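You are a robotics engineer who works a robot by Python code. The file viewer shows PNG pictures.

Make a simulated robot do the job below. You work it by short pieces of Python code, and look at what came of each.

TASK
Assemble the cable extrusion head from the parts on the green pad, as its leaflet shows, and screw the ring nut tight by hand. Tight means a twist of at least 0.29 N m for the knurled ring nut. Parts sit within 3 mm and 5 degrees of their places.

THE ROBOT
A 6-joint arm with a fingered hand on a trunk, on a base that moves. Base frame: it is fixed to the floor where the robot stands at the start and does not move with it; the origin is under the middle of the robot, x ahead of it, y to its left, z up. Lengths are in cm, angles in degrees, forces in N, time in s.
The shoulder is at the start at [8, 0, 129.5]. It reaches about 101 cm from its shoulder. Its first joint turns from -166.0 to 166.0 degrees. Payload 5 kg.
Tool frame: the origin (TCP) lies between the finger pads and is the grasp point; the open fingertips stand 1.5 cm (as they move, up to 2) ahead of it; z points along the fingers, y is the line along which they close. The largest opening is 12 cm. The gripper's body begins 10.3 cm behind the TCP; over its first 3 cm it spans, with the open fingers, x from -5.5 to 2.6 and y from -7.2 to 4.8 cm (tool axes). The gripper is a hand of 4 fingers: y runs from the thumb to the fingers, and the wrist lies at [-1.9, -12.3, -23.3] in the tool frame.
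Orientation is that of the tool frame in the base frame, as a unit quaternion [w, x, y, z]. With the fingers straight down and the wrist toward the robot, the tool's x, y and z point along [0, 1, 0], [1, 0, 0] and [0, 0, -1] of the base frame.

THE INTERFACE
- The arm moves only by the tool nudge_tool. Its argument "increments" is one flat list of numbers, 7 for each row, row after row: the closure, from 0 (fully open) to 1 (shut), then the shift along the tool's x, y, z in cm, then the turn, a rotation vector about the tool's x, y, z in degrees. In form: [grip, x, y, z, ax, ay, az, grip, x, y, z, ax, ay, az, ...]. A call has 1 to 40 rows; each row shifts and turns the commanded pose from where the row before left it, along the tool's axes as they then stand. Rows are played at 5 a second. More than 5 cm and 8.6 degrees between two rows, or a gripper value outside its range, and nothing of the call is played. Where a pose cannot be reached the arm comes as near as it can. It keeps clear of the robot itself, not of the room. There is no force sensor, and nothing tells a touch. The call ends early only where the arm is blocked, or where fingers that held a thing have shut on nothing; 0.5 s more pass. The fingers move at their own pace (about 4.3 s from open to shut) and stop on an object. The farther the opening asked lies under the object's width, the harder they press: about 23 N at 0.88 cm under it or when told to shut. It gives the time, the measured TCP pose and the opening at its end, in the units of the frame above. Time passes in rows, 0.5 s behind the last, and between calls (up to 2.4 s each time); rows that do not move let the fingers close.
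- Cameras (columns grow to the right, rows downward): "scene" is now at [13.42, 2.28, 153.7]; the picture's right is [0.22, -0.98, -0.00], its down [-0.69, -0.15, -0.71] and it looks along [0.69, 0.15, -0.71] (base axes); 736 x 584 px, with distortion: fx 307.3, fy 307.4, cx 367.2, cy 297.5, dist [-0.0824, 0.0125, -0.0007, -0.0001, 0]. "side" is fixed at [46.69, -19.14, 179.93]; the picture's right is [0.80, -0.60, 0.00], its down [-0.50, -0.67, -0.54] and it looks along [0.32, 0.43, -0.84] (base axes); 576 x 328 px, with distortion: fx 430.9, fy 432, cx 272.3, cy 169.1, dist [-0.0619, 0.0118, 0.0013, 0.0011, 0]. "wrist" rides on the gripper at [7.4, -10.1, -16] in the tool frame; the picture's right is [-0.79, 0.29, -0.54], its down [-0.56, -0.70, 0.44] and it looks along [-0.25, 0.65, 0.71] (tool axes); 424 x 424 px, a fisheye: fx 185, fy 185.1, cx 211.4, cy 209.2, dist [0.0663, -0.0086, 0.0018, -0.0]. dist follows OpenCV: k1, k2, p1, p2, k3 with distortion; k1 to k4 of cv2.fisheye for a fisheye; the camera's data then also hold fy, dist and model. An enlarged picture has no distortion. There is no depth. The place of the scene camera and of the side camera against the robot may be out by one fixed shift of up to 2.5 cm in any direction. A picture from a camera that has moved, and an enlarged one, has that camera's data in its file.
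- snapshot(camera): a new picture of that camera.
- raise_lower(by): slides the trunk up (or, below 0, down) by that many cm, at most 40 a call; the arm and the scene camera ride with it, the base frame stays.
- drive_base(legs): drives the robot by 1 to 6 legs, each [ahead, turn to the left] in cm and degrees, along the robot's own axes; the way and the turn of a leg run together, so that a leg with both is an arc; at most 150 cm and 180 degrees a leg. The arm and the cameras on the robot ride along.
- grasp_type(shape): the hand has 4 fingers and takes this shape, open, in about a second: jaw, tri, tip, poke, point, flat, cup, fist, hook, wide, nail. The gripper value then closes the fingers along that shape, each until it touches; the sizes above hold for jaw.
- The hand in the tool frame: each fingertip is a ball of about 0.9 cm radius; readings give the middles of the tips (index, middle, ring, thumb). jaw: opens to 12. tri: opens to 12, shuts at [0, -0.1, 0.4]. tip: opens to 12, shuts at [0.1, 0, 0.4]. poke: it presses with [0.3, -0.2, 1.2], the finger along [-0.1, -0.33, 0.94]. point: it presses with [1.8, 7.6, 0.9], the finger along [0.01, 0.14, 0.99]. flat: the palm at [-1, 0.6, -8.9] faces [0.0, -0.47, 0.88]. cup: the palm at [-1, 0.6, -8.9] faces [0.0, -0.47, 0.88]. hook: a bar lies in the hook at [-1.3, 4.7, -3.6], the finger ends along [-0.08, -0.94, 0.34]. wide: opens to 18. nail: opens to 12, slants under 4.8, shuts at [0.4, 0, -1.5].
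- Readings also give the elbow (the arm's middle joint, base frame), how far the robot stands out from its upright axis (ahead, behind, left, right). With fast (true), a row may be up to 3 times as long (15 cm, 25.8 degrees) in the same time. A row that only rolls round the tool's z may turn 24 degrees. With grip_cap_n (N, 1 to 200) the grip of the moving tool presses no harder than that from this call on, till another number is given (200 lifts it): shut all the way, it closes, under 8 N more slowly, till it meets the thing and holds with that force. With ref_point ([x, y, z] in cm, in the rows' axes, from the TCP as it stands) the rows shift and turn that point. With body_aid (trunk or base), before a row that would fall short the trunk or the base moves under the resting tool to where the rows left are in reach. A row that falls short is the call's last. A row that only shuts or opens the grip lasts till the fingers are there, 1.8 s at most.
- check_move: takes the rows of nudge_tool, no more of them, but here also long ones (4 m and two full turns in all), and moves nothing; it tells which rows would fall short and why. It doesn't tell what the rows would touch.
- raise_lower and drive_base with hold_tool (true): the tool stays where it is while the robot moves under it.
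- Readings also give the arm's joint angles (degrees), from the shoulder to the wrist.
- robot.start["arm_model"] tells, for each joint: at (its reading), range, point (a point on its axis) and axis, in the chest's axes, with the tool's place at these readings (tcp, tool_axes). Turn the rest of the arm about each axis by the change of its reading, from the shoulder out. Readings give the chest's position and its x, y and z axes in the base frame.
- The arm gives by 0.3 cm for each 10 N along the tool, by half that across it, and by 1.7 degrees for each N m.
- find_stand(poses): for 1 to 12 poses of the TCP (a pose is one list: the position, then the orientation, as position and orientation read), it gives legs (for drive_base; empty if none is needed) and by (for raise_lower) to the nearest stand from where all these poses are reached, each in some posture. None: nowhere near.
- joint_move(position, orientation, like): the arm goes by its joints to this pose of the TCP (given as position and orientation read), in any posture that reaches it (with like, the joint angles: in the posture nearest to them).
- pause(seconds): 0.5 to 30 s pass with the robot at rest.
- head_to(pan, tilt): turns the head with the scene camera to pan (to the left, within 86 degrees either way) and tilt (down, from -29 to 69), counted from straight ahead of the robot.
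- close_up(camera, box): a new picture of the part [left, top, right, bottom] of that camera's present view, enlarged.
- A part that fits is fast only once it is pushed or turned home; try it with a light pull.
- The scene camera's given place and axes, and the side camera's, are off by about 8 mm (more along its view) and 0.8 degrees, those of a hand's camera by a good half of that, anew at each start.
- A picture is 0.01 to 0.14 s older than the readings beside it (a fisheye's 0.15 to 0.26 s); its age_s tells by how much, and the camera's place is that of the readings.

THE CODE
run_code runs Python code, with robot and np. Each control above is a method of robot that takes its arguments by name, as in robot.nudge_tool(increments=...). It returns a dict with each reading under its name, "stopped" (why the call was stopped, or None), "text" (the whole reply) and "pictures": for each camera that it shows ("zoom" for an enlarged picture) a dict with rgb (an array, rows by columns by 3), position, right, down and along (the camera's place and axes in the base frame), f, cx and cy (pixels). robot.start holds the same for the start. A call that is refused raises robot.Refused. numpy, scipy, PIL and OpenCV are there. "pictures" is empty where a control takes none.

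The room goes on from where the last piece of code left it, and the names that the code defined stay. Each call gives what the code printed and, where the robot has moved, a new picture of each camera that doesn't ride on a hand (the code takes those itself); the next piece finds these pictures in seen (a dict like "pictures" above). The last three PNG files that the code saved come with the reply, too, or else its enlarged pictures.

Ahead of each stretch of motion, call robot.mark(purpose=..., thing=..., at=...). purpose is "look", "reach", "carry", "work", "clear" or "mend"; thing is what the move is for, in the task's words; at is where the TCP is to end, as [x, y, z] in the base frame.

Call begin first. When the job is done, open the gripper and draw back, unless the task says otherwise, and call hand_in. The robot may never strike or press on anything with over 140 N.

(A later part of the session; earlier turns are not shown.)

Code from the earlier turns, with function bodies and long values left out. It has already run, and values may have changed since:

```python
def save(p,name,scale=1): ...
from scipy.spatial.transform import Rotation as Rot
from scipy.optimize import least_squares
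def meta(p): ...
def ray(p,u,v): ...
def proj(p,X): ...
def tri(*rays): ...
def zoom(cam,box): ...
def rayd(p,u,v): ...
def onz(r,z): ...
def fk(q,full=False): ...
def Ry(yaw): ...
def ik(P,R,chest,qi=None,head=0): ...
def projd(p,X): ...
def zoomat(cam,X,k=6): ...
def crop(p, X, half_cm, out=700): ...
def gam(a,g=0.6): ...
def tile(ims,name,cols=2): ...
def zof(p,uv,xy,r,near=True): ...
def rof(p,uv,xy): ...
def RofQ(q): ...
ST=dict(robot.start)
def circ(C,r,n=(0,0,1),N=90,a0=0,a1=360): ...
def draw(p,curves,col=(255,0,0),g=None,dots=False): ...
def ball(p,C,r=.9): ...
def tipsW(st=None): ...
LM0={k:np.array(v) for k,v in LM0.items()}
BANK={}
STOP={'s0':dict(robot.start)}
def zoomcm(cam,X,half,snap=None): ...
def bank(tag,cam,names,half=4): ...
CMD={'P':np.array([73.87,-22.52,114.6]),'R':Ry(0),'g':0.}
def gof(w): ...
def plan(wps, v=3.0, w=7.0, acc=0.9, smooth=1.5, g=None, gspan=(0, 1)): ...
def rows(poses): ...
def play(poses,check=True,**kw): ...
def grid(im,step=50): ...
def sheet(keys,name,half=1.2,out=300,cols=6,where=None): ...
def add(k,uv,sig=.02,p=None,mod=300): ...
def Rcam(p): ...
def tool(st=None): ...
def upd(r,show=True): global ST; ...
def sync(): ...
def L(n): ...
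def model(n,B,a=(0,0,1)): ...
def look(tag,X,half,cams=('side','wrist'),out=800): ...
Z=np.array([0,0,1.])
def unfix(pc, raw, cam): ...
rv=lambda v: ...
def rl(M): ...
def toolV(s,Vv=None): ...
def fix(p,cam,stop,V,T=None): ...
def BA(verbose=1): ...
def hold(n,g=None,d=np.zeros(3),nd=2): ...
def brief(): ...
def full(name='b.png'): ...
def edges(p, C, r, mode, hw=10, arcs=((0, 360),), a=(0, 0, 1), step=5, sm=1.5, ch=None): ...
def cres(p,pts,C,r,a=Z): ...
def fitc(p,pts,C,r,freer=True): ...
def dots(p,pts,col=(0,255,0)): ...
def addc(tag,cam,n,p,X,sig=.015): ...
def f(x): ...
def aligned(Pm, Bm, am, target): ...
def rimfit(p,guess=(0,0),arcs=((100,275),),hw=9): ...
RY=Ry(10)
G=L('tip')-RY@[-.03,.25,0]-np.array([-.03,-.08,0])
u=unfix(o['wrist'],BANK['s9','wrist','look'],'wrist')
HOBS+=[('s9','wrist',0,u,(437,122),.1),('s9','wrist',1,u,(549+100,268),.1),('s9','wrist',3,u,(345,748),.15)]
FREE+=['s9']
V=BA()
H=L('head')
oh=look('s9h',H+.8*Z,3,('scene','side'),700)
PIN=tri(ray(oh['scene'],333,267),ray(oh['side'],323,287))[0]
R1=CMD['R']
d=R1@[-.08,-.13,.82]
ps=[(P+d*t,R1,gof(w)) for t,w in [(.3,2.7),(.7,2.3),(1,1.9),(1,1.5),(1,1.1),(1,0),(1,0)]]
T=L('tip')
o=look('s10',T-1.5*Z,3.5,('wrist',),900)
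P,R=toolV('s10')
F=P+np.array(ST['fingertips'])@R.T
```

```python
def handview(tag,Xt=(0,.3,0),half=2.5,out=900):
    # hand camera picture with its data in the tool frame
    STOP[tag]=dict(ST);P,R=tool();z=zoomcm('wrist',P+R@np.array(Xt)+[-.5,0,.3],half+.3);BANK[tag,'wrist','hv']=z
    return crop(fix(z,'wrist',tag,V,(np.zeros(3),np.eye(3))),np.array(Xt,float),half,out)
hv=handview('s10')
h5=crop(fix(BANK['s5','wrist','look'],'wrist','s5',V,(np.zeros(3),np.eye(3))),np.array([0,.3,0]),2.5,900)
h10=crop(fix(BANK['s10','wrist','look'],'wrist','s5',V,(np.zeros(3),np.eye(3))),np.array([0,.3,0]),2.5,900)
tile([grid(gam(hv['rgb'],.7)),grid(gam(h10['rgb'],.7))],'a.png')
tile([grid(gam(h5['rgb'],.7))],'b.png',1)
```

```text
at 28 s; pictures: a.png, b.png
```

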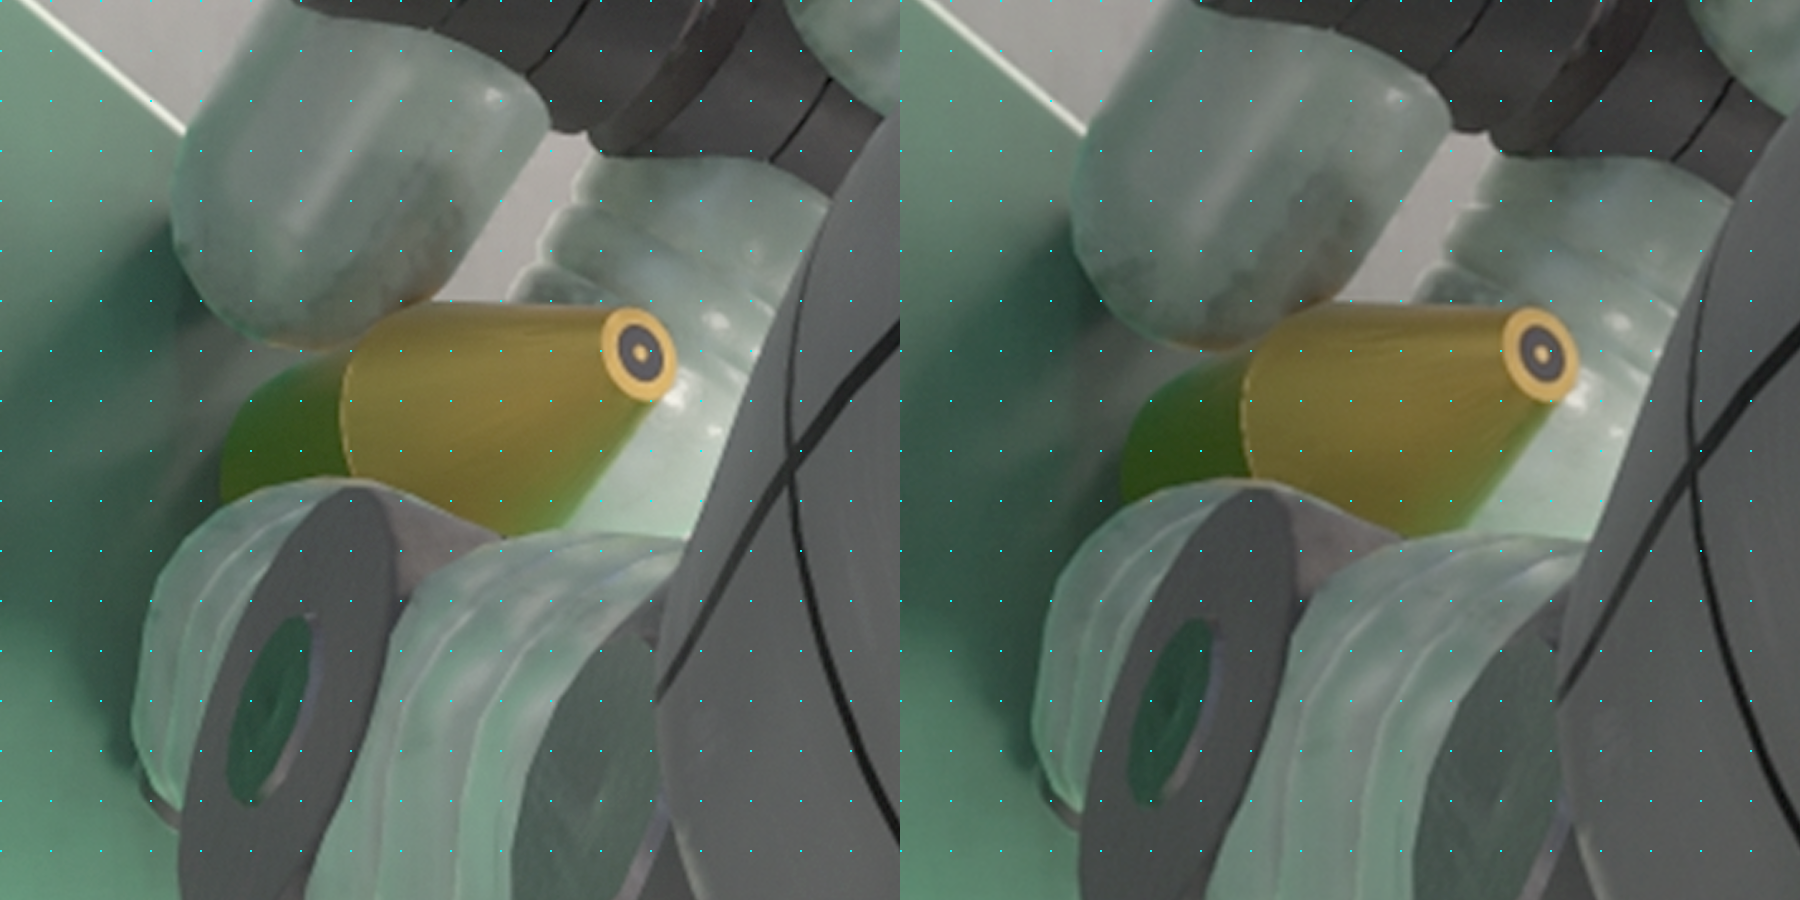

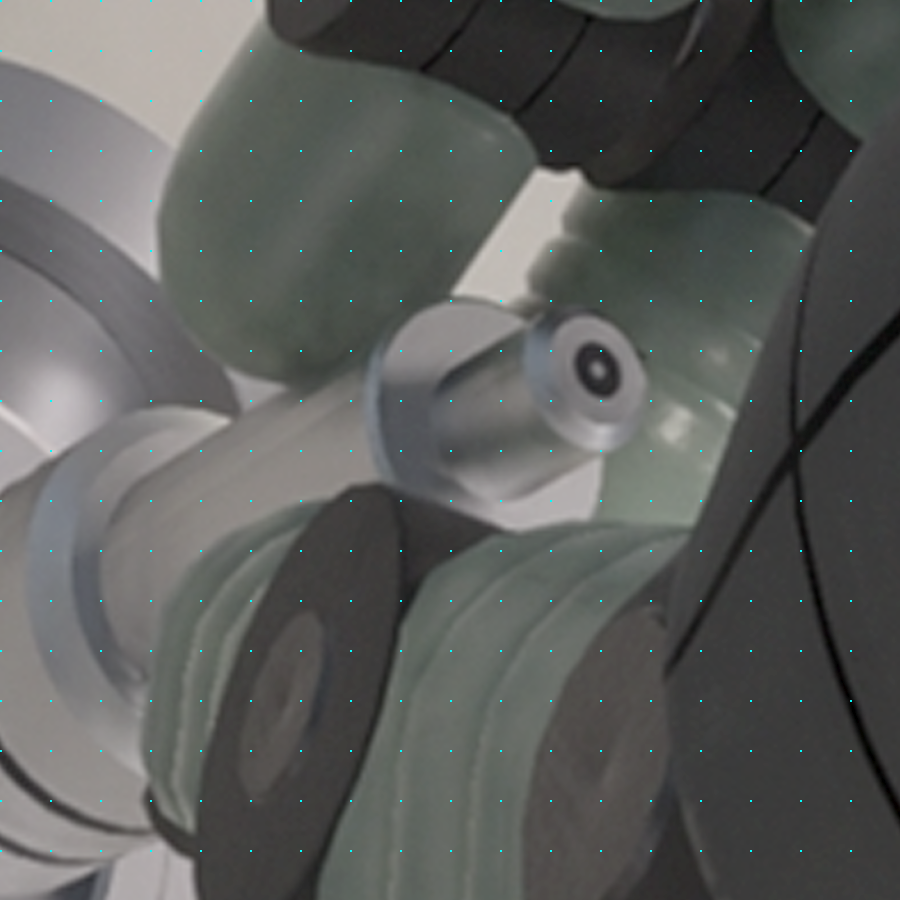

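```python
def fittip(hv,top,B0,a0,zb,show=None):
    a0=np.array(a0,float)/np.linalg.norm(a0);x=np.r_[B0[:2],a0[:2]/-a0[2]]
    for it in range(2):
        b=np.r_[x[:2],zb];a=np.r_[x[2:],-1];a/=np.linalg.norm(a)
        e0=edges(hv,b,.8,'any',14 if it==0 else 8,((175,250),),a,ch=(0,-.6,1));e1=edges(hv,b+1.23*a,.8,'down',14 if it==0 else 8,((165,215),),a,ch=(1,0,0))
        def f(x):
            b=np.r_[x[:2],zb];a=np.r_[x[2:],-1];a/=np.linalg.norm(a)
            return np.r_[cres(hv,e0,b,.8,a),.5*cres(hv,e1,b+1.2*a,.8,a),3*(proj(hv,b+2.9*a)-top)/180]
        s=least_squares(f,x,loss='soft_l1',f_scale=.02);x=s.x
    b=np.r_[x[:2],zb];a=np.r_[x[2:],-1];a/=np.linalg.norm(a)
    print('foot in tool',b,'lean deg',np.degrees(a[:2]),'res',np.median(abs(s.fun)))
    return b,a,dots(draw(hv,model('tip',b,a),(0,255,255),g=.7,dots=True),np.vstack([e0,e1]))
h9=crop(fix(BANK['s9','wrist','look'],'wrist','s5',V,(np.zeros(3),np.eye(3))),np.array([0,.3,.8]),2.5,900)
_,_,i9=fittip(h9,proj(h9,[-.114,.141,-.575]),np.array([-.114,.141]),[0,0,-1],2.33)
bt,at,i10=fittip(hv,np.array([640,353]),np.array([-.1,.35]),[-.04,.04,-1],1.48)
tile([i9,i10],'b.png')
if np.degrees(np.linalg.norm(at[:2]))<7:
    R0_=CMD['R'];Q=Rot.from_rotvec(np.cross(R0_@at,Z)).as_matrix();R1=Q@R0_
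    A=PIN+1.6*Z-R1@bt-np.array([-.05,0,.08])
    robot.mark(purpose='carry',thing='brass tip onto the mandrel',at=(A-2.7*Z).round(1).tolist())
    P=CMD['P']
    play(plan([(P+6*Z,R0_),(P+[-6,1.8,11],R0_),(A+[4,-1.2,1.5],R1),(A+.8*Z,R1),(A,R1)],v=3,acc=.5,smooth=1.0))
    o=look('s11',H+2.5*Z,4,('side','wrist'),900);P,R=toolV('s11');hv11=handview('s11')
    tile([draw(draw(p,model('head',H)[:2]+model('man',PIN-7*Z)[-2:],g=.8,dots=True),model('tip',P+R@bt,R@at),(0,255,255),dots=True) for p in o.values()],'a.png')
```

```text
foot in tool [-0.124  0.155  2.33 ] lean deg [ 0.115 -0.184] res 0.002964785296883321
foot in tool [-0.062  0.489  1.48 ] lean deg [-3.265  1.542] res 0.006282664388641224
check: every row is in reach
fingertips at the last pose, as now bent (base frame): [[59.5, 21.9, 95.5], [60.1, 19.7, 95.6], [58.0, 17.7, 103.7], [57.2, 20.5, 95.6]]
t 33.0 stopped None P [58.39 20.69 95.81] cam [58.411 20.77  95.871] P-cmd [ 0.05   0.024 -0.042] rot err [ 0.27  0.34 -0.12] z axis [ 0.03  -0.047 -0.998] w 1.27 
  tips [[0.97, 1.34, 0.42], [-1.1, 1.46, 0.43], [-3.22, -0.54, -7.78], [-0.13, -1.08, 0.15]] q [-29.2, 10.7, 0.0, 128.6, -14.5, -102.8, 10.5] chest [6.1, 0.01, 135.07]
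at 33 s; pictures: scene, side, b.png, a.png
```

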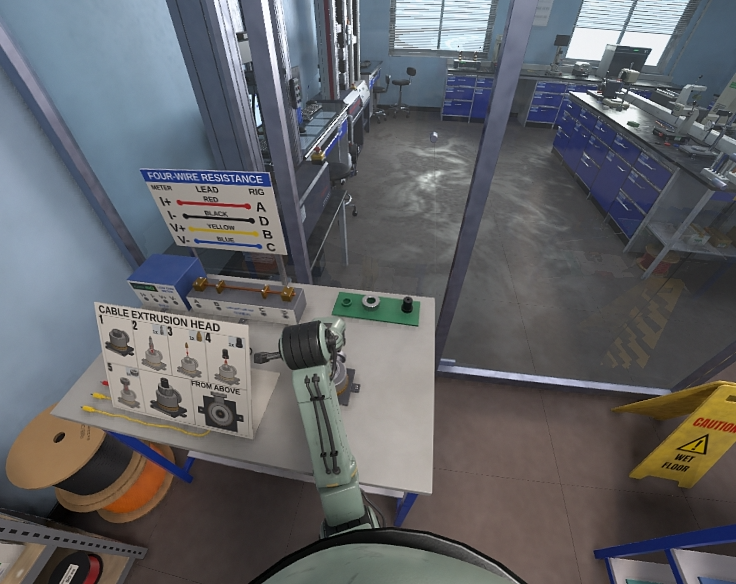

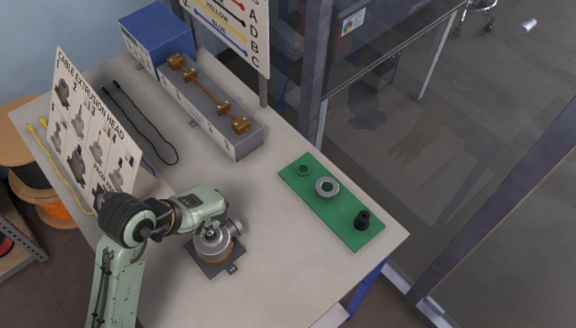

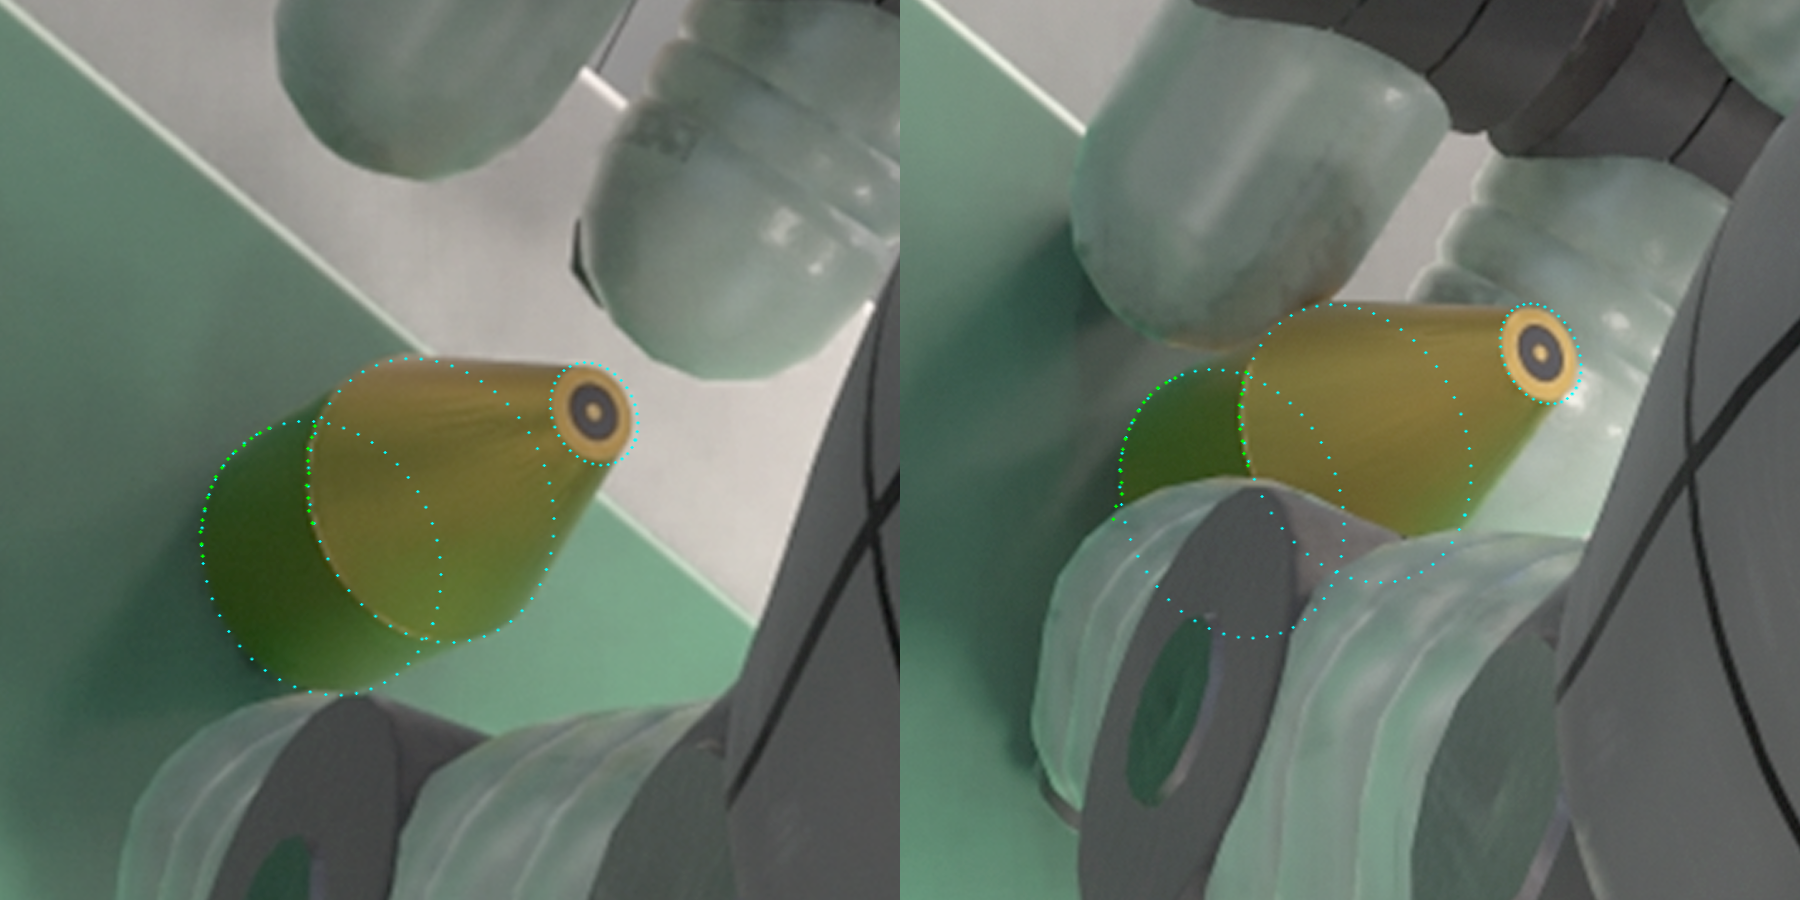

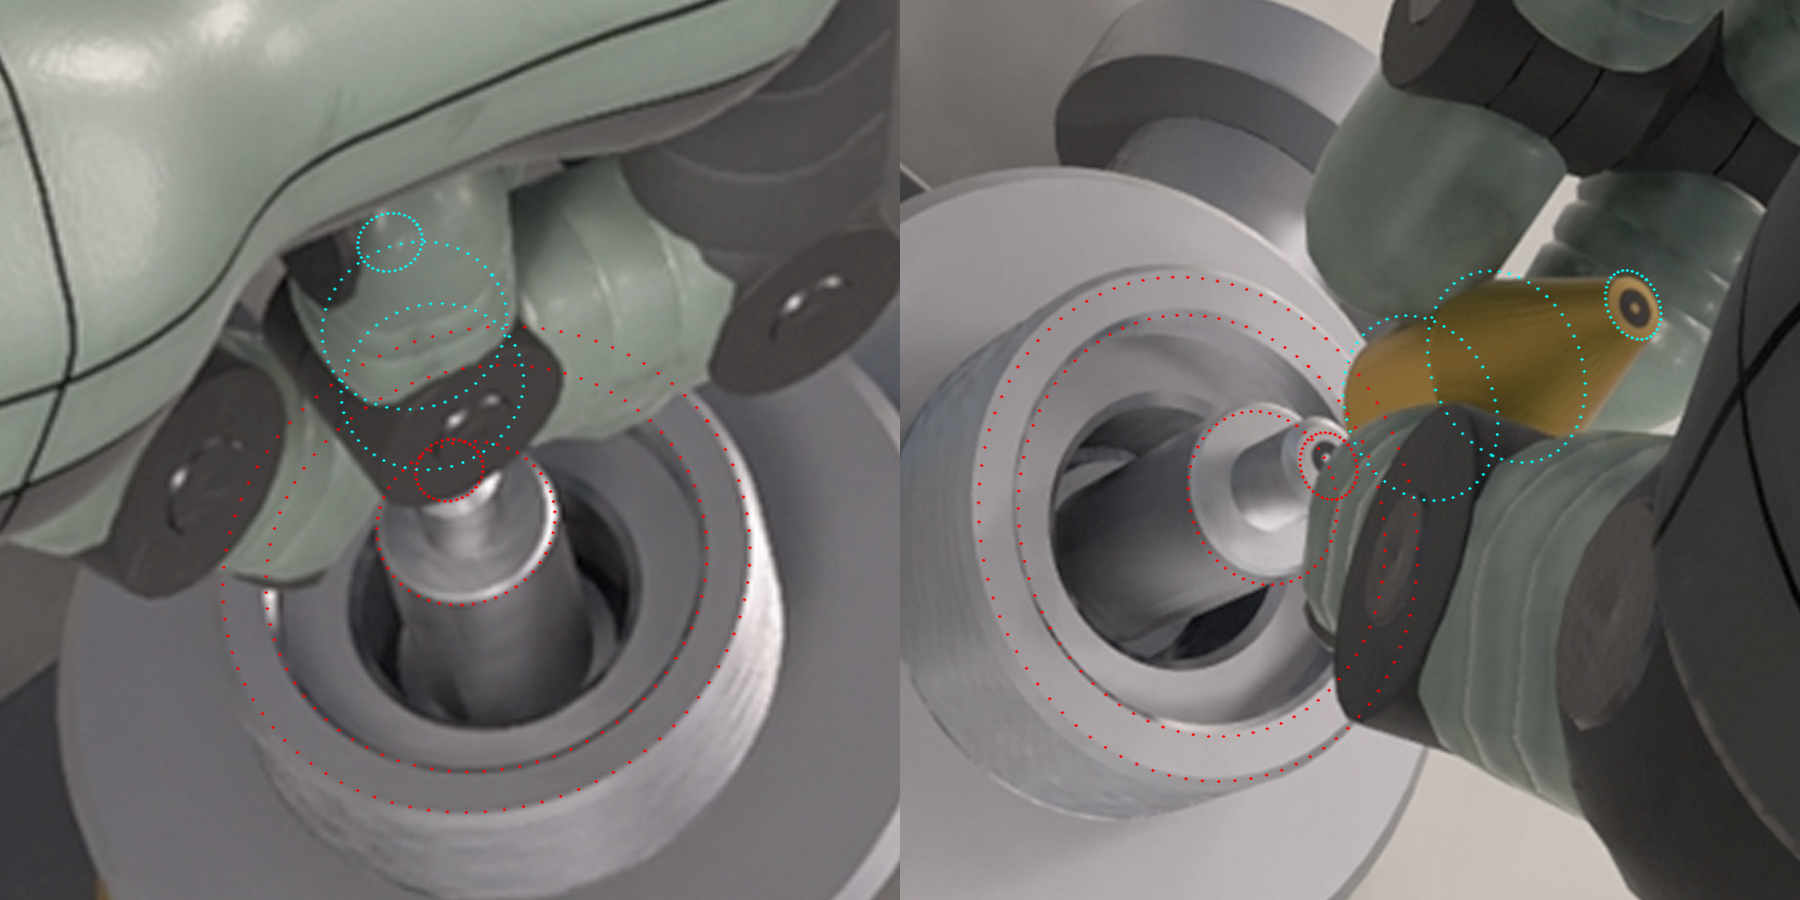

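```python
p=o['wrist'];Hs,e,m=rimfit(p,(-3,-10),((70,300),));print(Hs-H,m);addc('s11','wrist','head',p,Hs)
bank('s11','wrist',['FL','BL','boltL','boltR'],3)
sheet([('s11','wrist',n) for n in ['FL','BL','boltL','boltR']],'b.png',1.5,cols=4)
hv11=handview('s11',(0,.4,1.3),2.3)
tile([grid(gam(hv11['rgb'],.8)),dots(p,e)],'a.png')
```

```text
[0.001 0.085 0.   ] 0.008044075498970127
at 33 s; pictures: b.png, a.png
```

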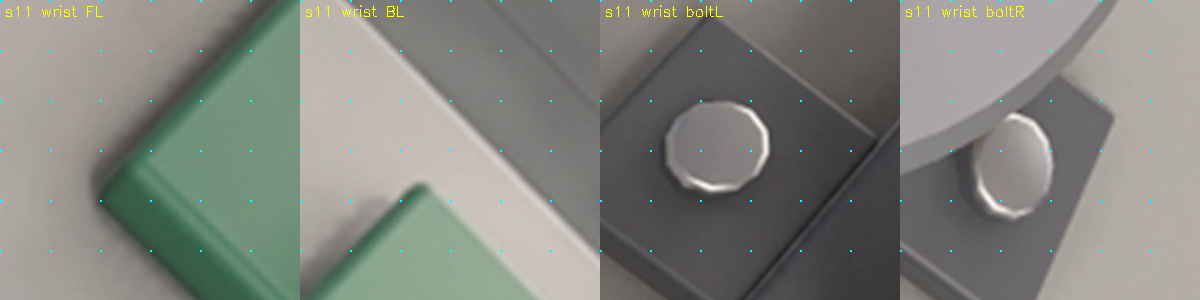

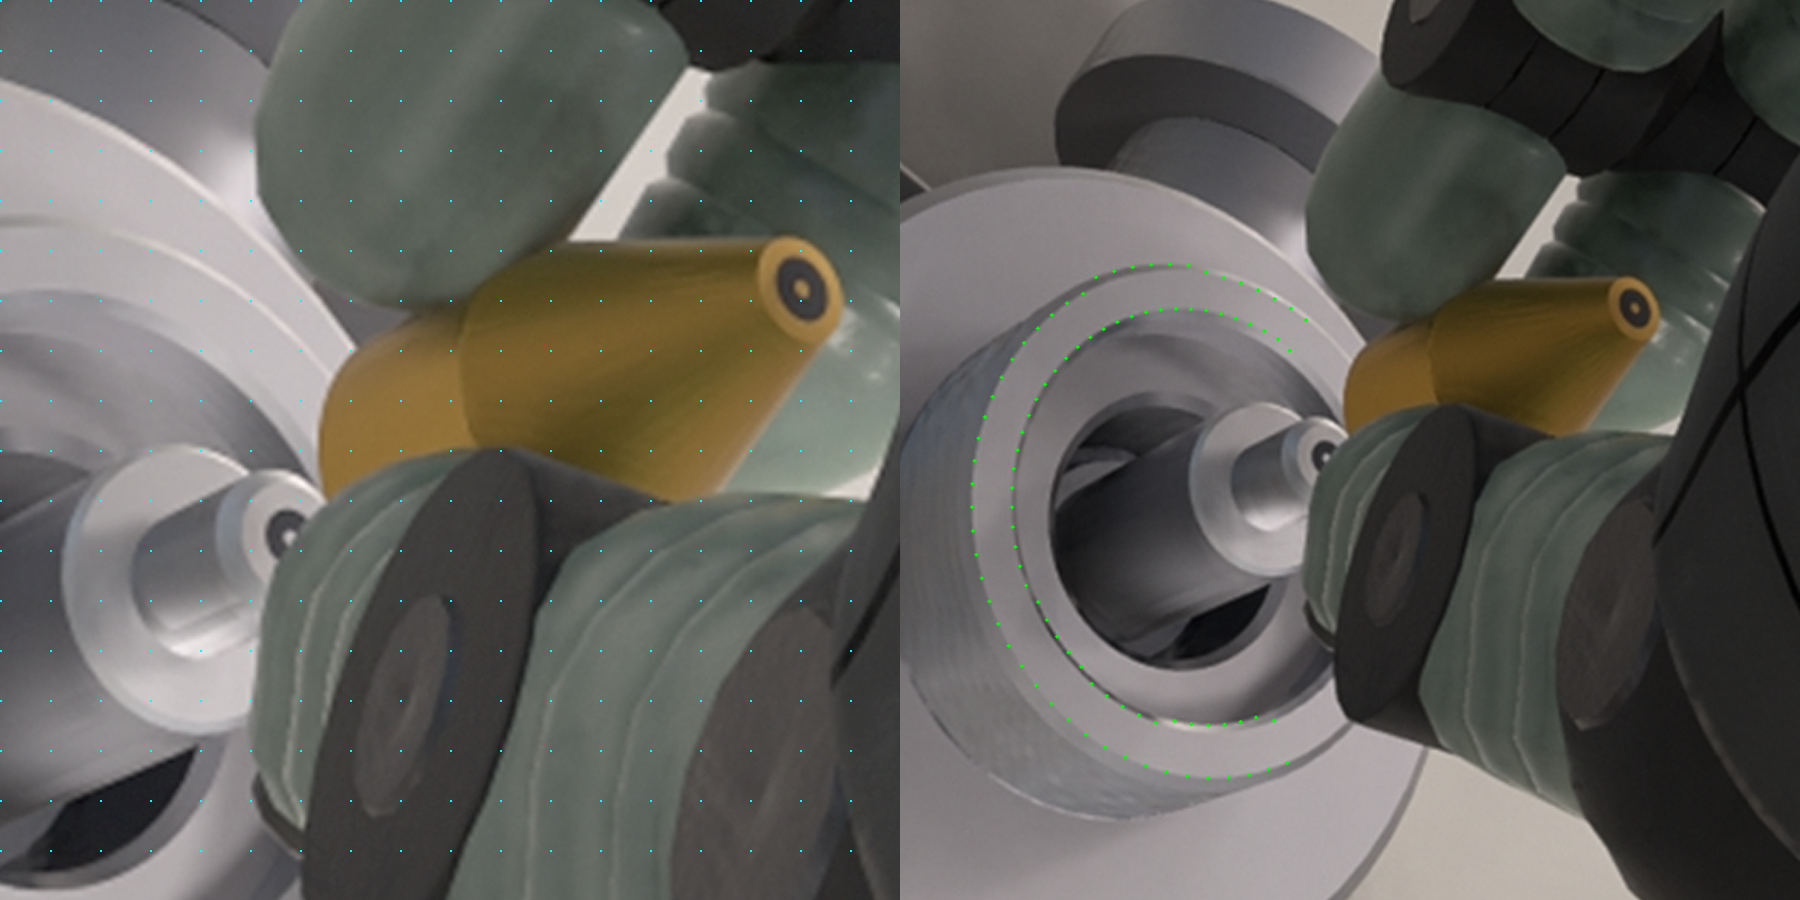

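```python
for n,uv in dict(FL=(137,159),BL=(423,194),boltL=(719,144),boltR=(1014,165)).items(): add(('s11','wrist',n),uv,.04 if len(n)==2 else .02)
dP=PIN-H;FREE+=['s11'];V=BA(0);H=L('head');PIN=H+dP;P,R=toolV('s11');print(P,P-CMD['P'],H)
hv11=fix(unfix(hv11,BANK['s11','wrist','hv'],'wrist')|{'rgb':hv11['rgb']},'wrist','s11',V,(np.zeros(3),np.eye(3)))
e0=edges(hv11,bt,.8,'down',16,((165,245),),at,ch=(1,0,-1));e1=np.array([(470,303),(462,330),(459,370),(465,410),(473,438)],float)
for zb in (1.35,1.45,1.55):
    def f(x):
        b=np.r_[x[:2],zb];a=np.r_[x[2:],-1];a/=np.linalg.norm(a)
        return np.r_[cres(hv11,e0,b,.8,a),.5*cres(hv11,e1,b+1.2*a,.8,a),3*(proj(hv11,b+2.9*a)-[802,289])/180]
    s=least_squares(f,np.r_[bt[:2],at[:2]],loss='soft_l1',f_scale=.02);b=np.r_[s.x[:2],zb];a=np.r_[s.x[2:],-1];a/=np.linalg.norm(a)
    o_,d_=ray(hv11,289,538);pin=onz((P+R@o_,R@d_),PIN[2])
    print(zb,'foot',b,'at contact',b+a*1.1,'lean',np.degrees((R@a)[:2]),'foot-pin',P+R@b-pin,'pin-PIN',pin-PIN,np.median(abs(s.fun)))
    if zb==1.45: bt,at=b,a
tile([dots(draw(hv11,model('tip',bt,at),(0,255,255),dots=True),e0)],'a.png',1)
```

```text
[58.411 20.667 95.794] [ 0.071  0.001 -0.058] [58.892 20.648 90.69 ]
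1.35 foot [-0.065  0.335  1.35 ] at contact [-0.114  0.383  0.252] lean [1.18  0.615] foot-pin [-0.06  -0.022  1.583] pin-PIN [ 0.027 -0.02   0.   ] 0.005916511577516048
1.45 foot [-0.099  0.388  1.45 ] at contact [-0.155  0.443  0.353] lean [1.574 0.339] foot-pin [ 0.001 -0.052  1.486] pin-PIN [ 0.027 -0.02   0.   ] 0.0062554243220689365
1.55 foot [-0.133  0.441  1.55 ] at contact [-0.195  0.502  0.453] lean [1.973 0.061] foot-pin [ 0.062 -0.081  1.389] pin-PIN [ 0.027 -0.02   0.   ] 0.0064644762918403265
at 33 s; pictures: a.png
```

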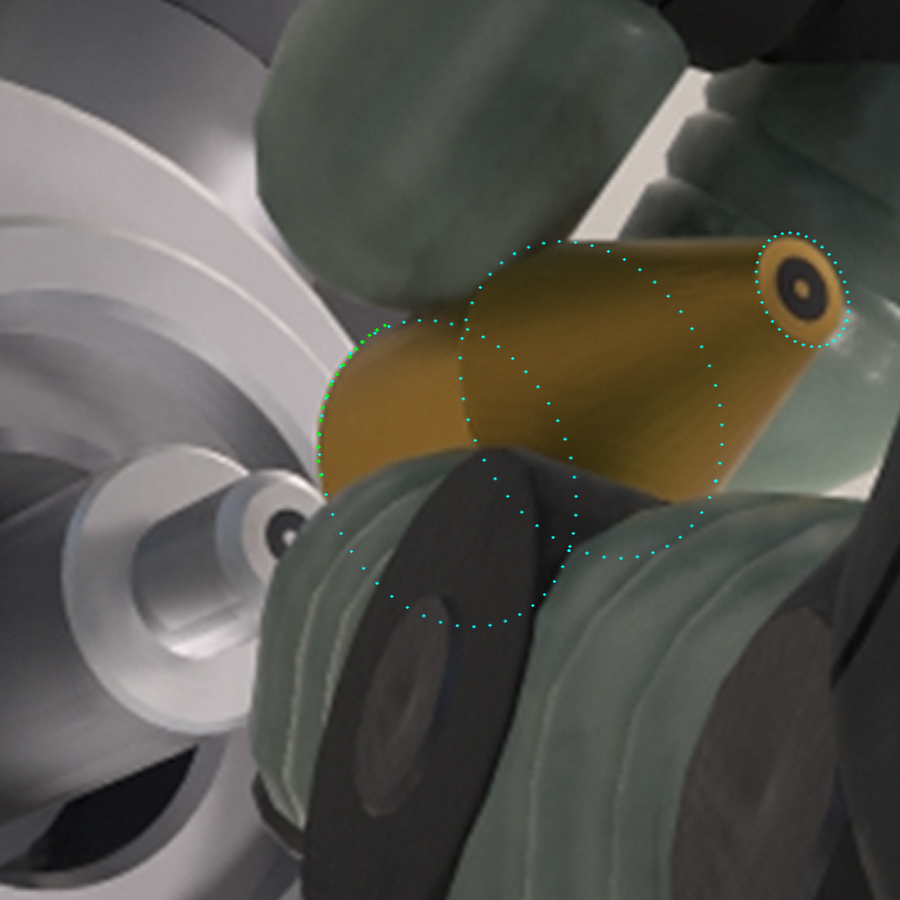

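```python
PIN=PIN+[.015,-.01,0]
a_=R@at;a_=a_*[.7,.7,1];a_/=np.linalg.norm(a_)
P1,R1=aligned(P,P+R@bt,a_,PIN+.12*Z)
play(plan([(P1,R1)],v=.5,acc=.3),check=False)
def tipcheck(tag,guess=(0,0)):
    global o,Hs
    o=look(tag,H+2*Z,3.6,('side','wrist'),900);P,R=toolV(tag);p=o['wrist']
    Hs,e,m=rimfit(p,guess,((80,270),),16);g=proj(p,Hs)-proj(p,H);Hs,e,m=rimfit(p,g,((80,270),),7)
    Pt=P-(Hs-H);print('rim fit',Hs-H,m,'TCP',Pt,'-cmd',Pt-CMD['P'],'foot-pin',Pt+R@bt-PIN,'lean',np.degrees((R@at)[:2]))
    o['wrist']=p=dict(p,position=p['position']-(Hs-H))
    tile([draw(draw(p,model('head',H)[:2]+model('man',PIN-7*Z)[-2:-1],g=.8,dots=True),model('tip',Pt+R@bt,R@at),(0,255,255),dots=True) for p in o.values()],'a.png')
    return Pt,R
P,R=tipcheck('s12')
```

```text
t 34.2 stopped None P [58.33 20.49 94.35] cam [58.414 20.712 94.412] P-cmd [ 0.032 -0.232 -0.128] rot err [-0.12  0.27 -0.2 ] z axis [ 0.051 -0.05  -0.997] w 1.25 
  tips [[0.97, 1.34, 0.42], [-1.1, 1.46, 0.43], [-3.22, -0.54, -7.78], [0.0, -1.14, 0.21]] q [-29.7, 8.5, 0.0, 128.1, -15.1, -99.3, 11.2] chest [6.09, -0.0, 135.07]
rim fit [-0.013 -0.07   0.   ] 0.0031115677047397483 TCP [58.385 20.671 94.381] -cmd [ 0.086 -0.051 -0.097] foot-pin [ 0.016 -0.061  0.082] lean [0.408 0.471]
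at 34 s; pictures: scene, side, a.png
```

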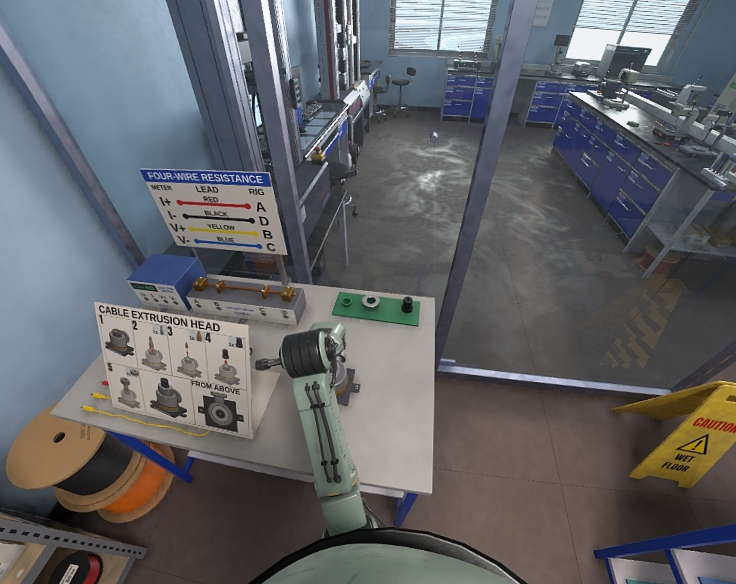

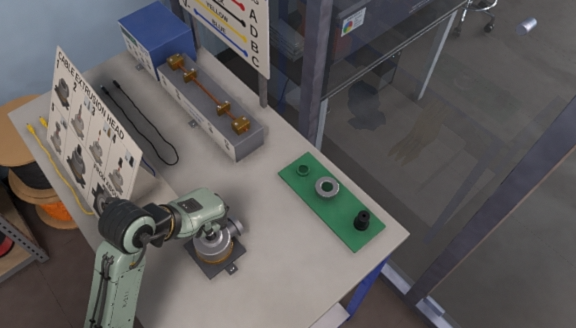

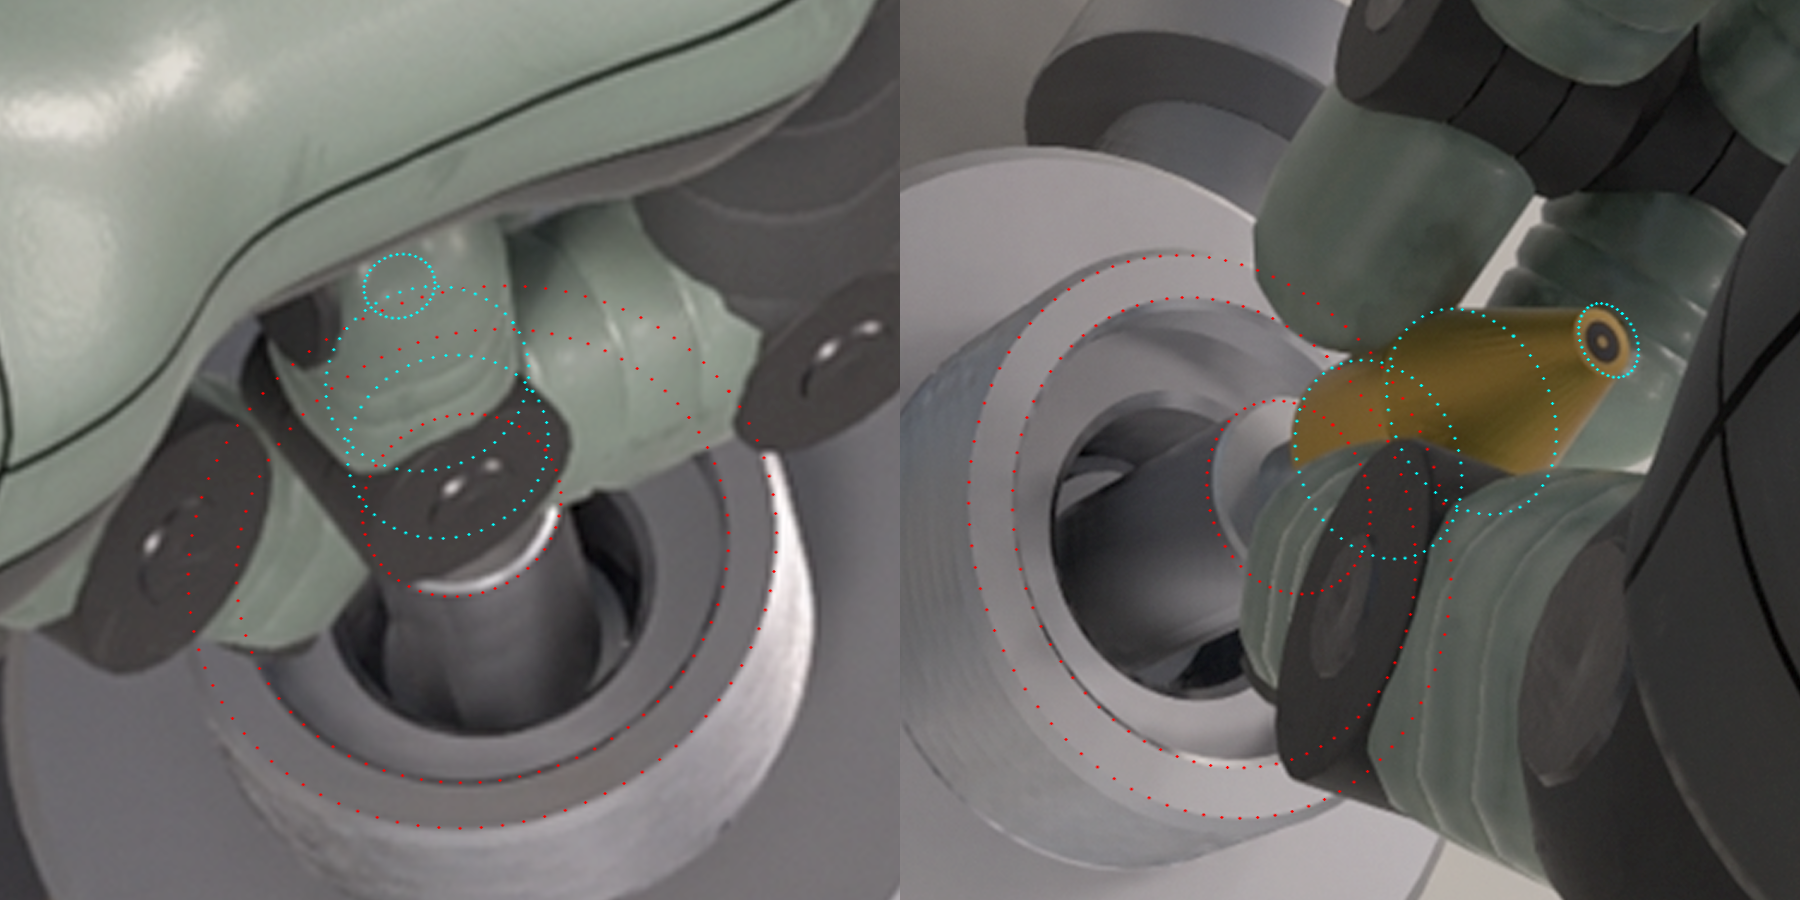

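```python
P=CMD['P'];R1=CMD['R']
play([(P+[0,.07,-.1],R1,1.),(P+[0,.07,-.28],R1,1.),(P+[0,.07,-.48],R1,1.),(P+[0,.07,-.68],R1,1.)],check=False)
P,R=tipcheck('s13')
```

```text
t 35.3 stopped None P [58.27 20.87 93.84] cam [58.287 20.895 93.791] P-cmd [-0.028  0.078  0.042] rot err [-0.17  0.25 -0.13] z axis [ 0.051 -0.05  -0.997] w 1.23 
  tips [[1.14, 1.4, 0.42], [-1.1, 1.46, 0.43], [-3.22, -0.54, -7.78], [0.0, -1.14, 0.21]] q [-30.0, 7.9, 0.0, 127.5, -15.3, -98.1, 11.7] chest [6.09, 0.01, 135.07]
rim fit [0.003 0.049 0.   ] 0.007911243541650848 TCP [58.276 20.833 93.816] -cmd [-0.023  0.041  0.017] foot-pin [-0.092  0.1   -0.483] lean [0.387 0.518]
at 35 s; pictures: scene, side, a.png
```

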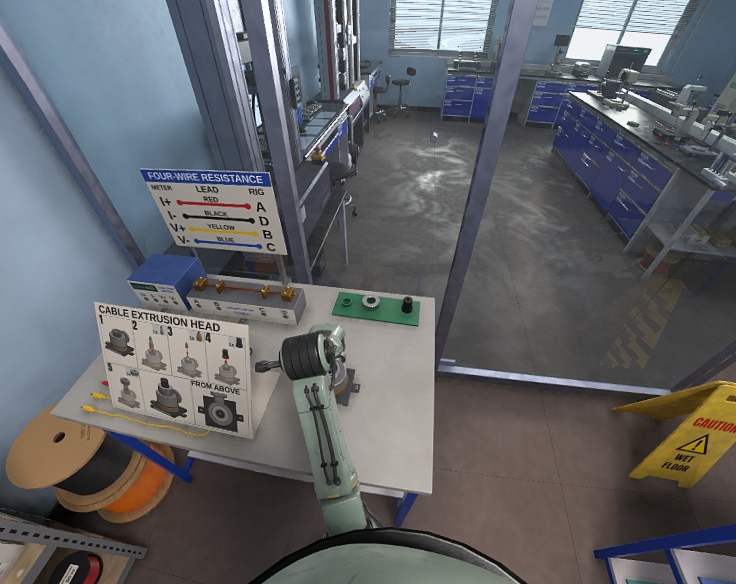

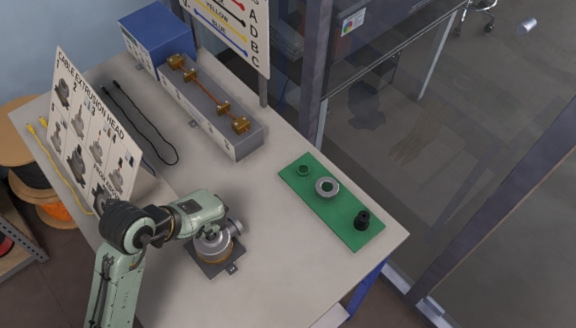

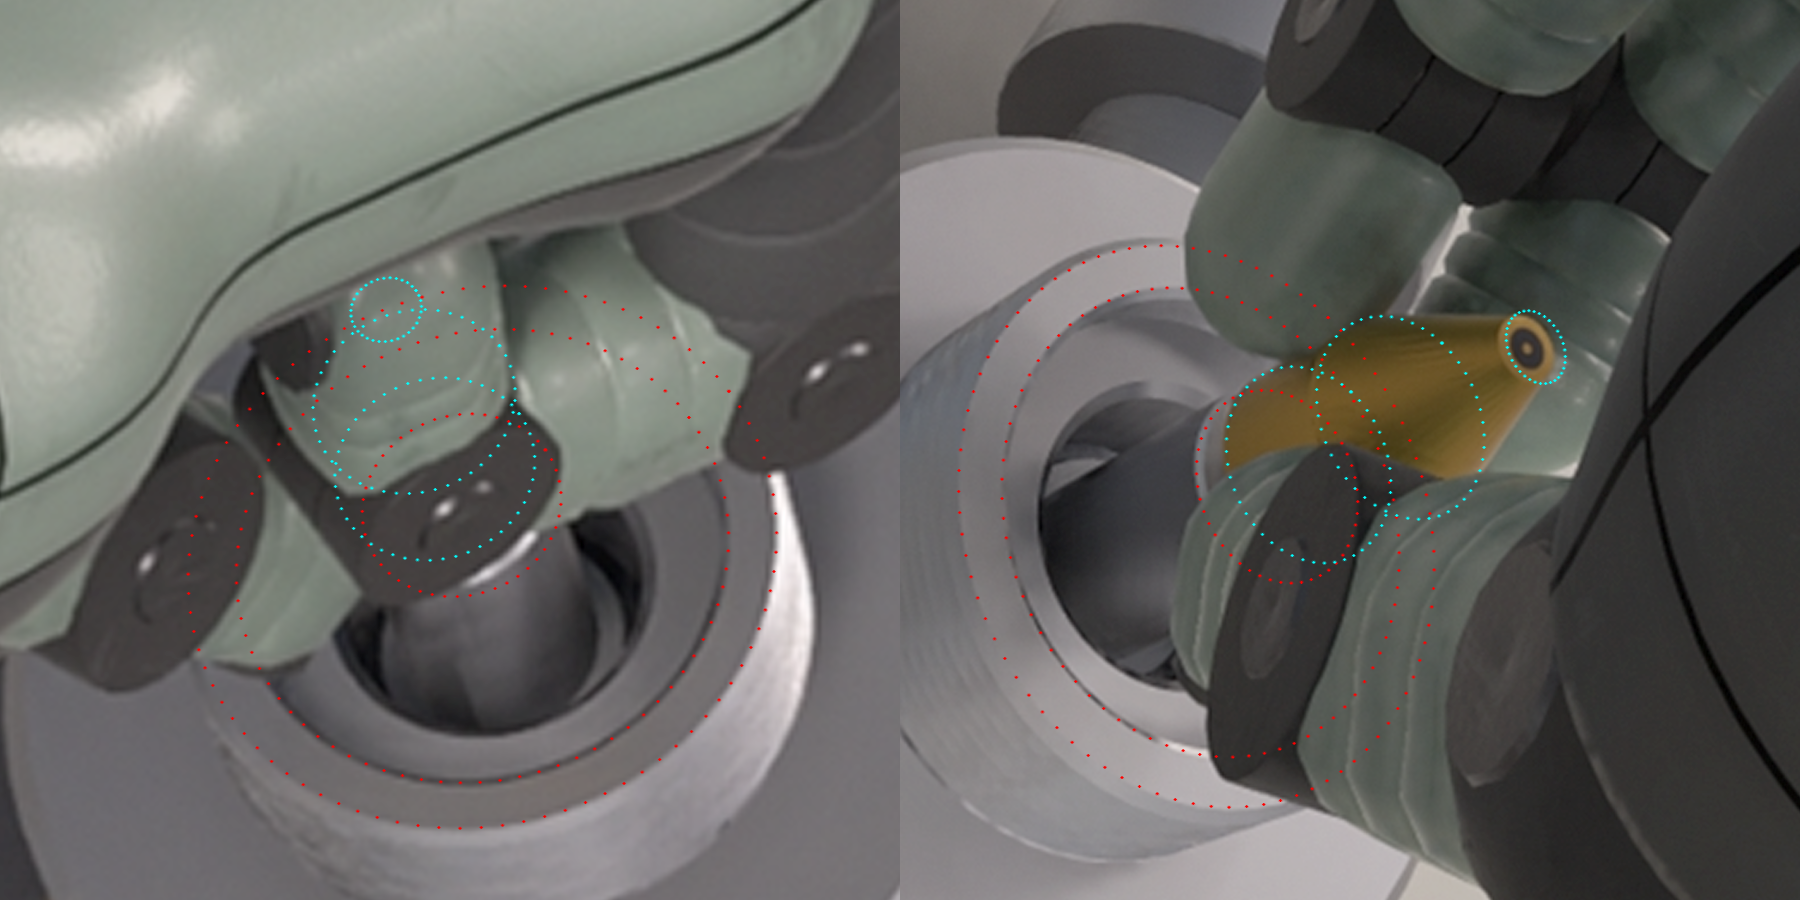

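```python
robot.mark(purpose='work',thing='press the brass tip home on the mandrel',at=[58.4,20.7,93.1])
P=CMD['P'];R1=CMD['R']
play([(P+[.06,-.05,-.12],R1,1.),(P+[.1,-.08,-.32],R1,1.),(P+[.1,-.08,-.55],R1,1.),(P+[.1,-.08,-.75],R1,1.),(P+[.1,-.08,-.9],R1,1.)],check=False)
P,R=tipcheck('s14')
```

```text
t 36.8 stopped None P [58.43 20.67 92.96] cam [58.558 20.737 92.925] P-cmd [ 0.032 -0.042  0.062] rot err [-0.    0.15 -0.18] z axis [ 0.053 -0.048 -0.997] w 1.27 
  tips [[1.14, 1.4, 0.42], [-1.07, 1.32, 0.39], [-3.33, -0.47, -7.7], [0.01, -1.22, 0.2]] q [-29.7, 7.1, 0.0, 126.7, -15.1, -96.5, 11.9] chest [6.08, -0.0, 135.07]
rim fit [0.087 0.034 0.   ] 0.008071602910799891 TCP [58.407 20.67  92.943] -cmd [ 0.008 -0.042  0.044] foot-pin [ 0.042 -0.06  -1.355] lean [0.287 0.356]
at 37 s; pictures: scene, side, a.png
```

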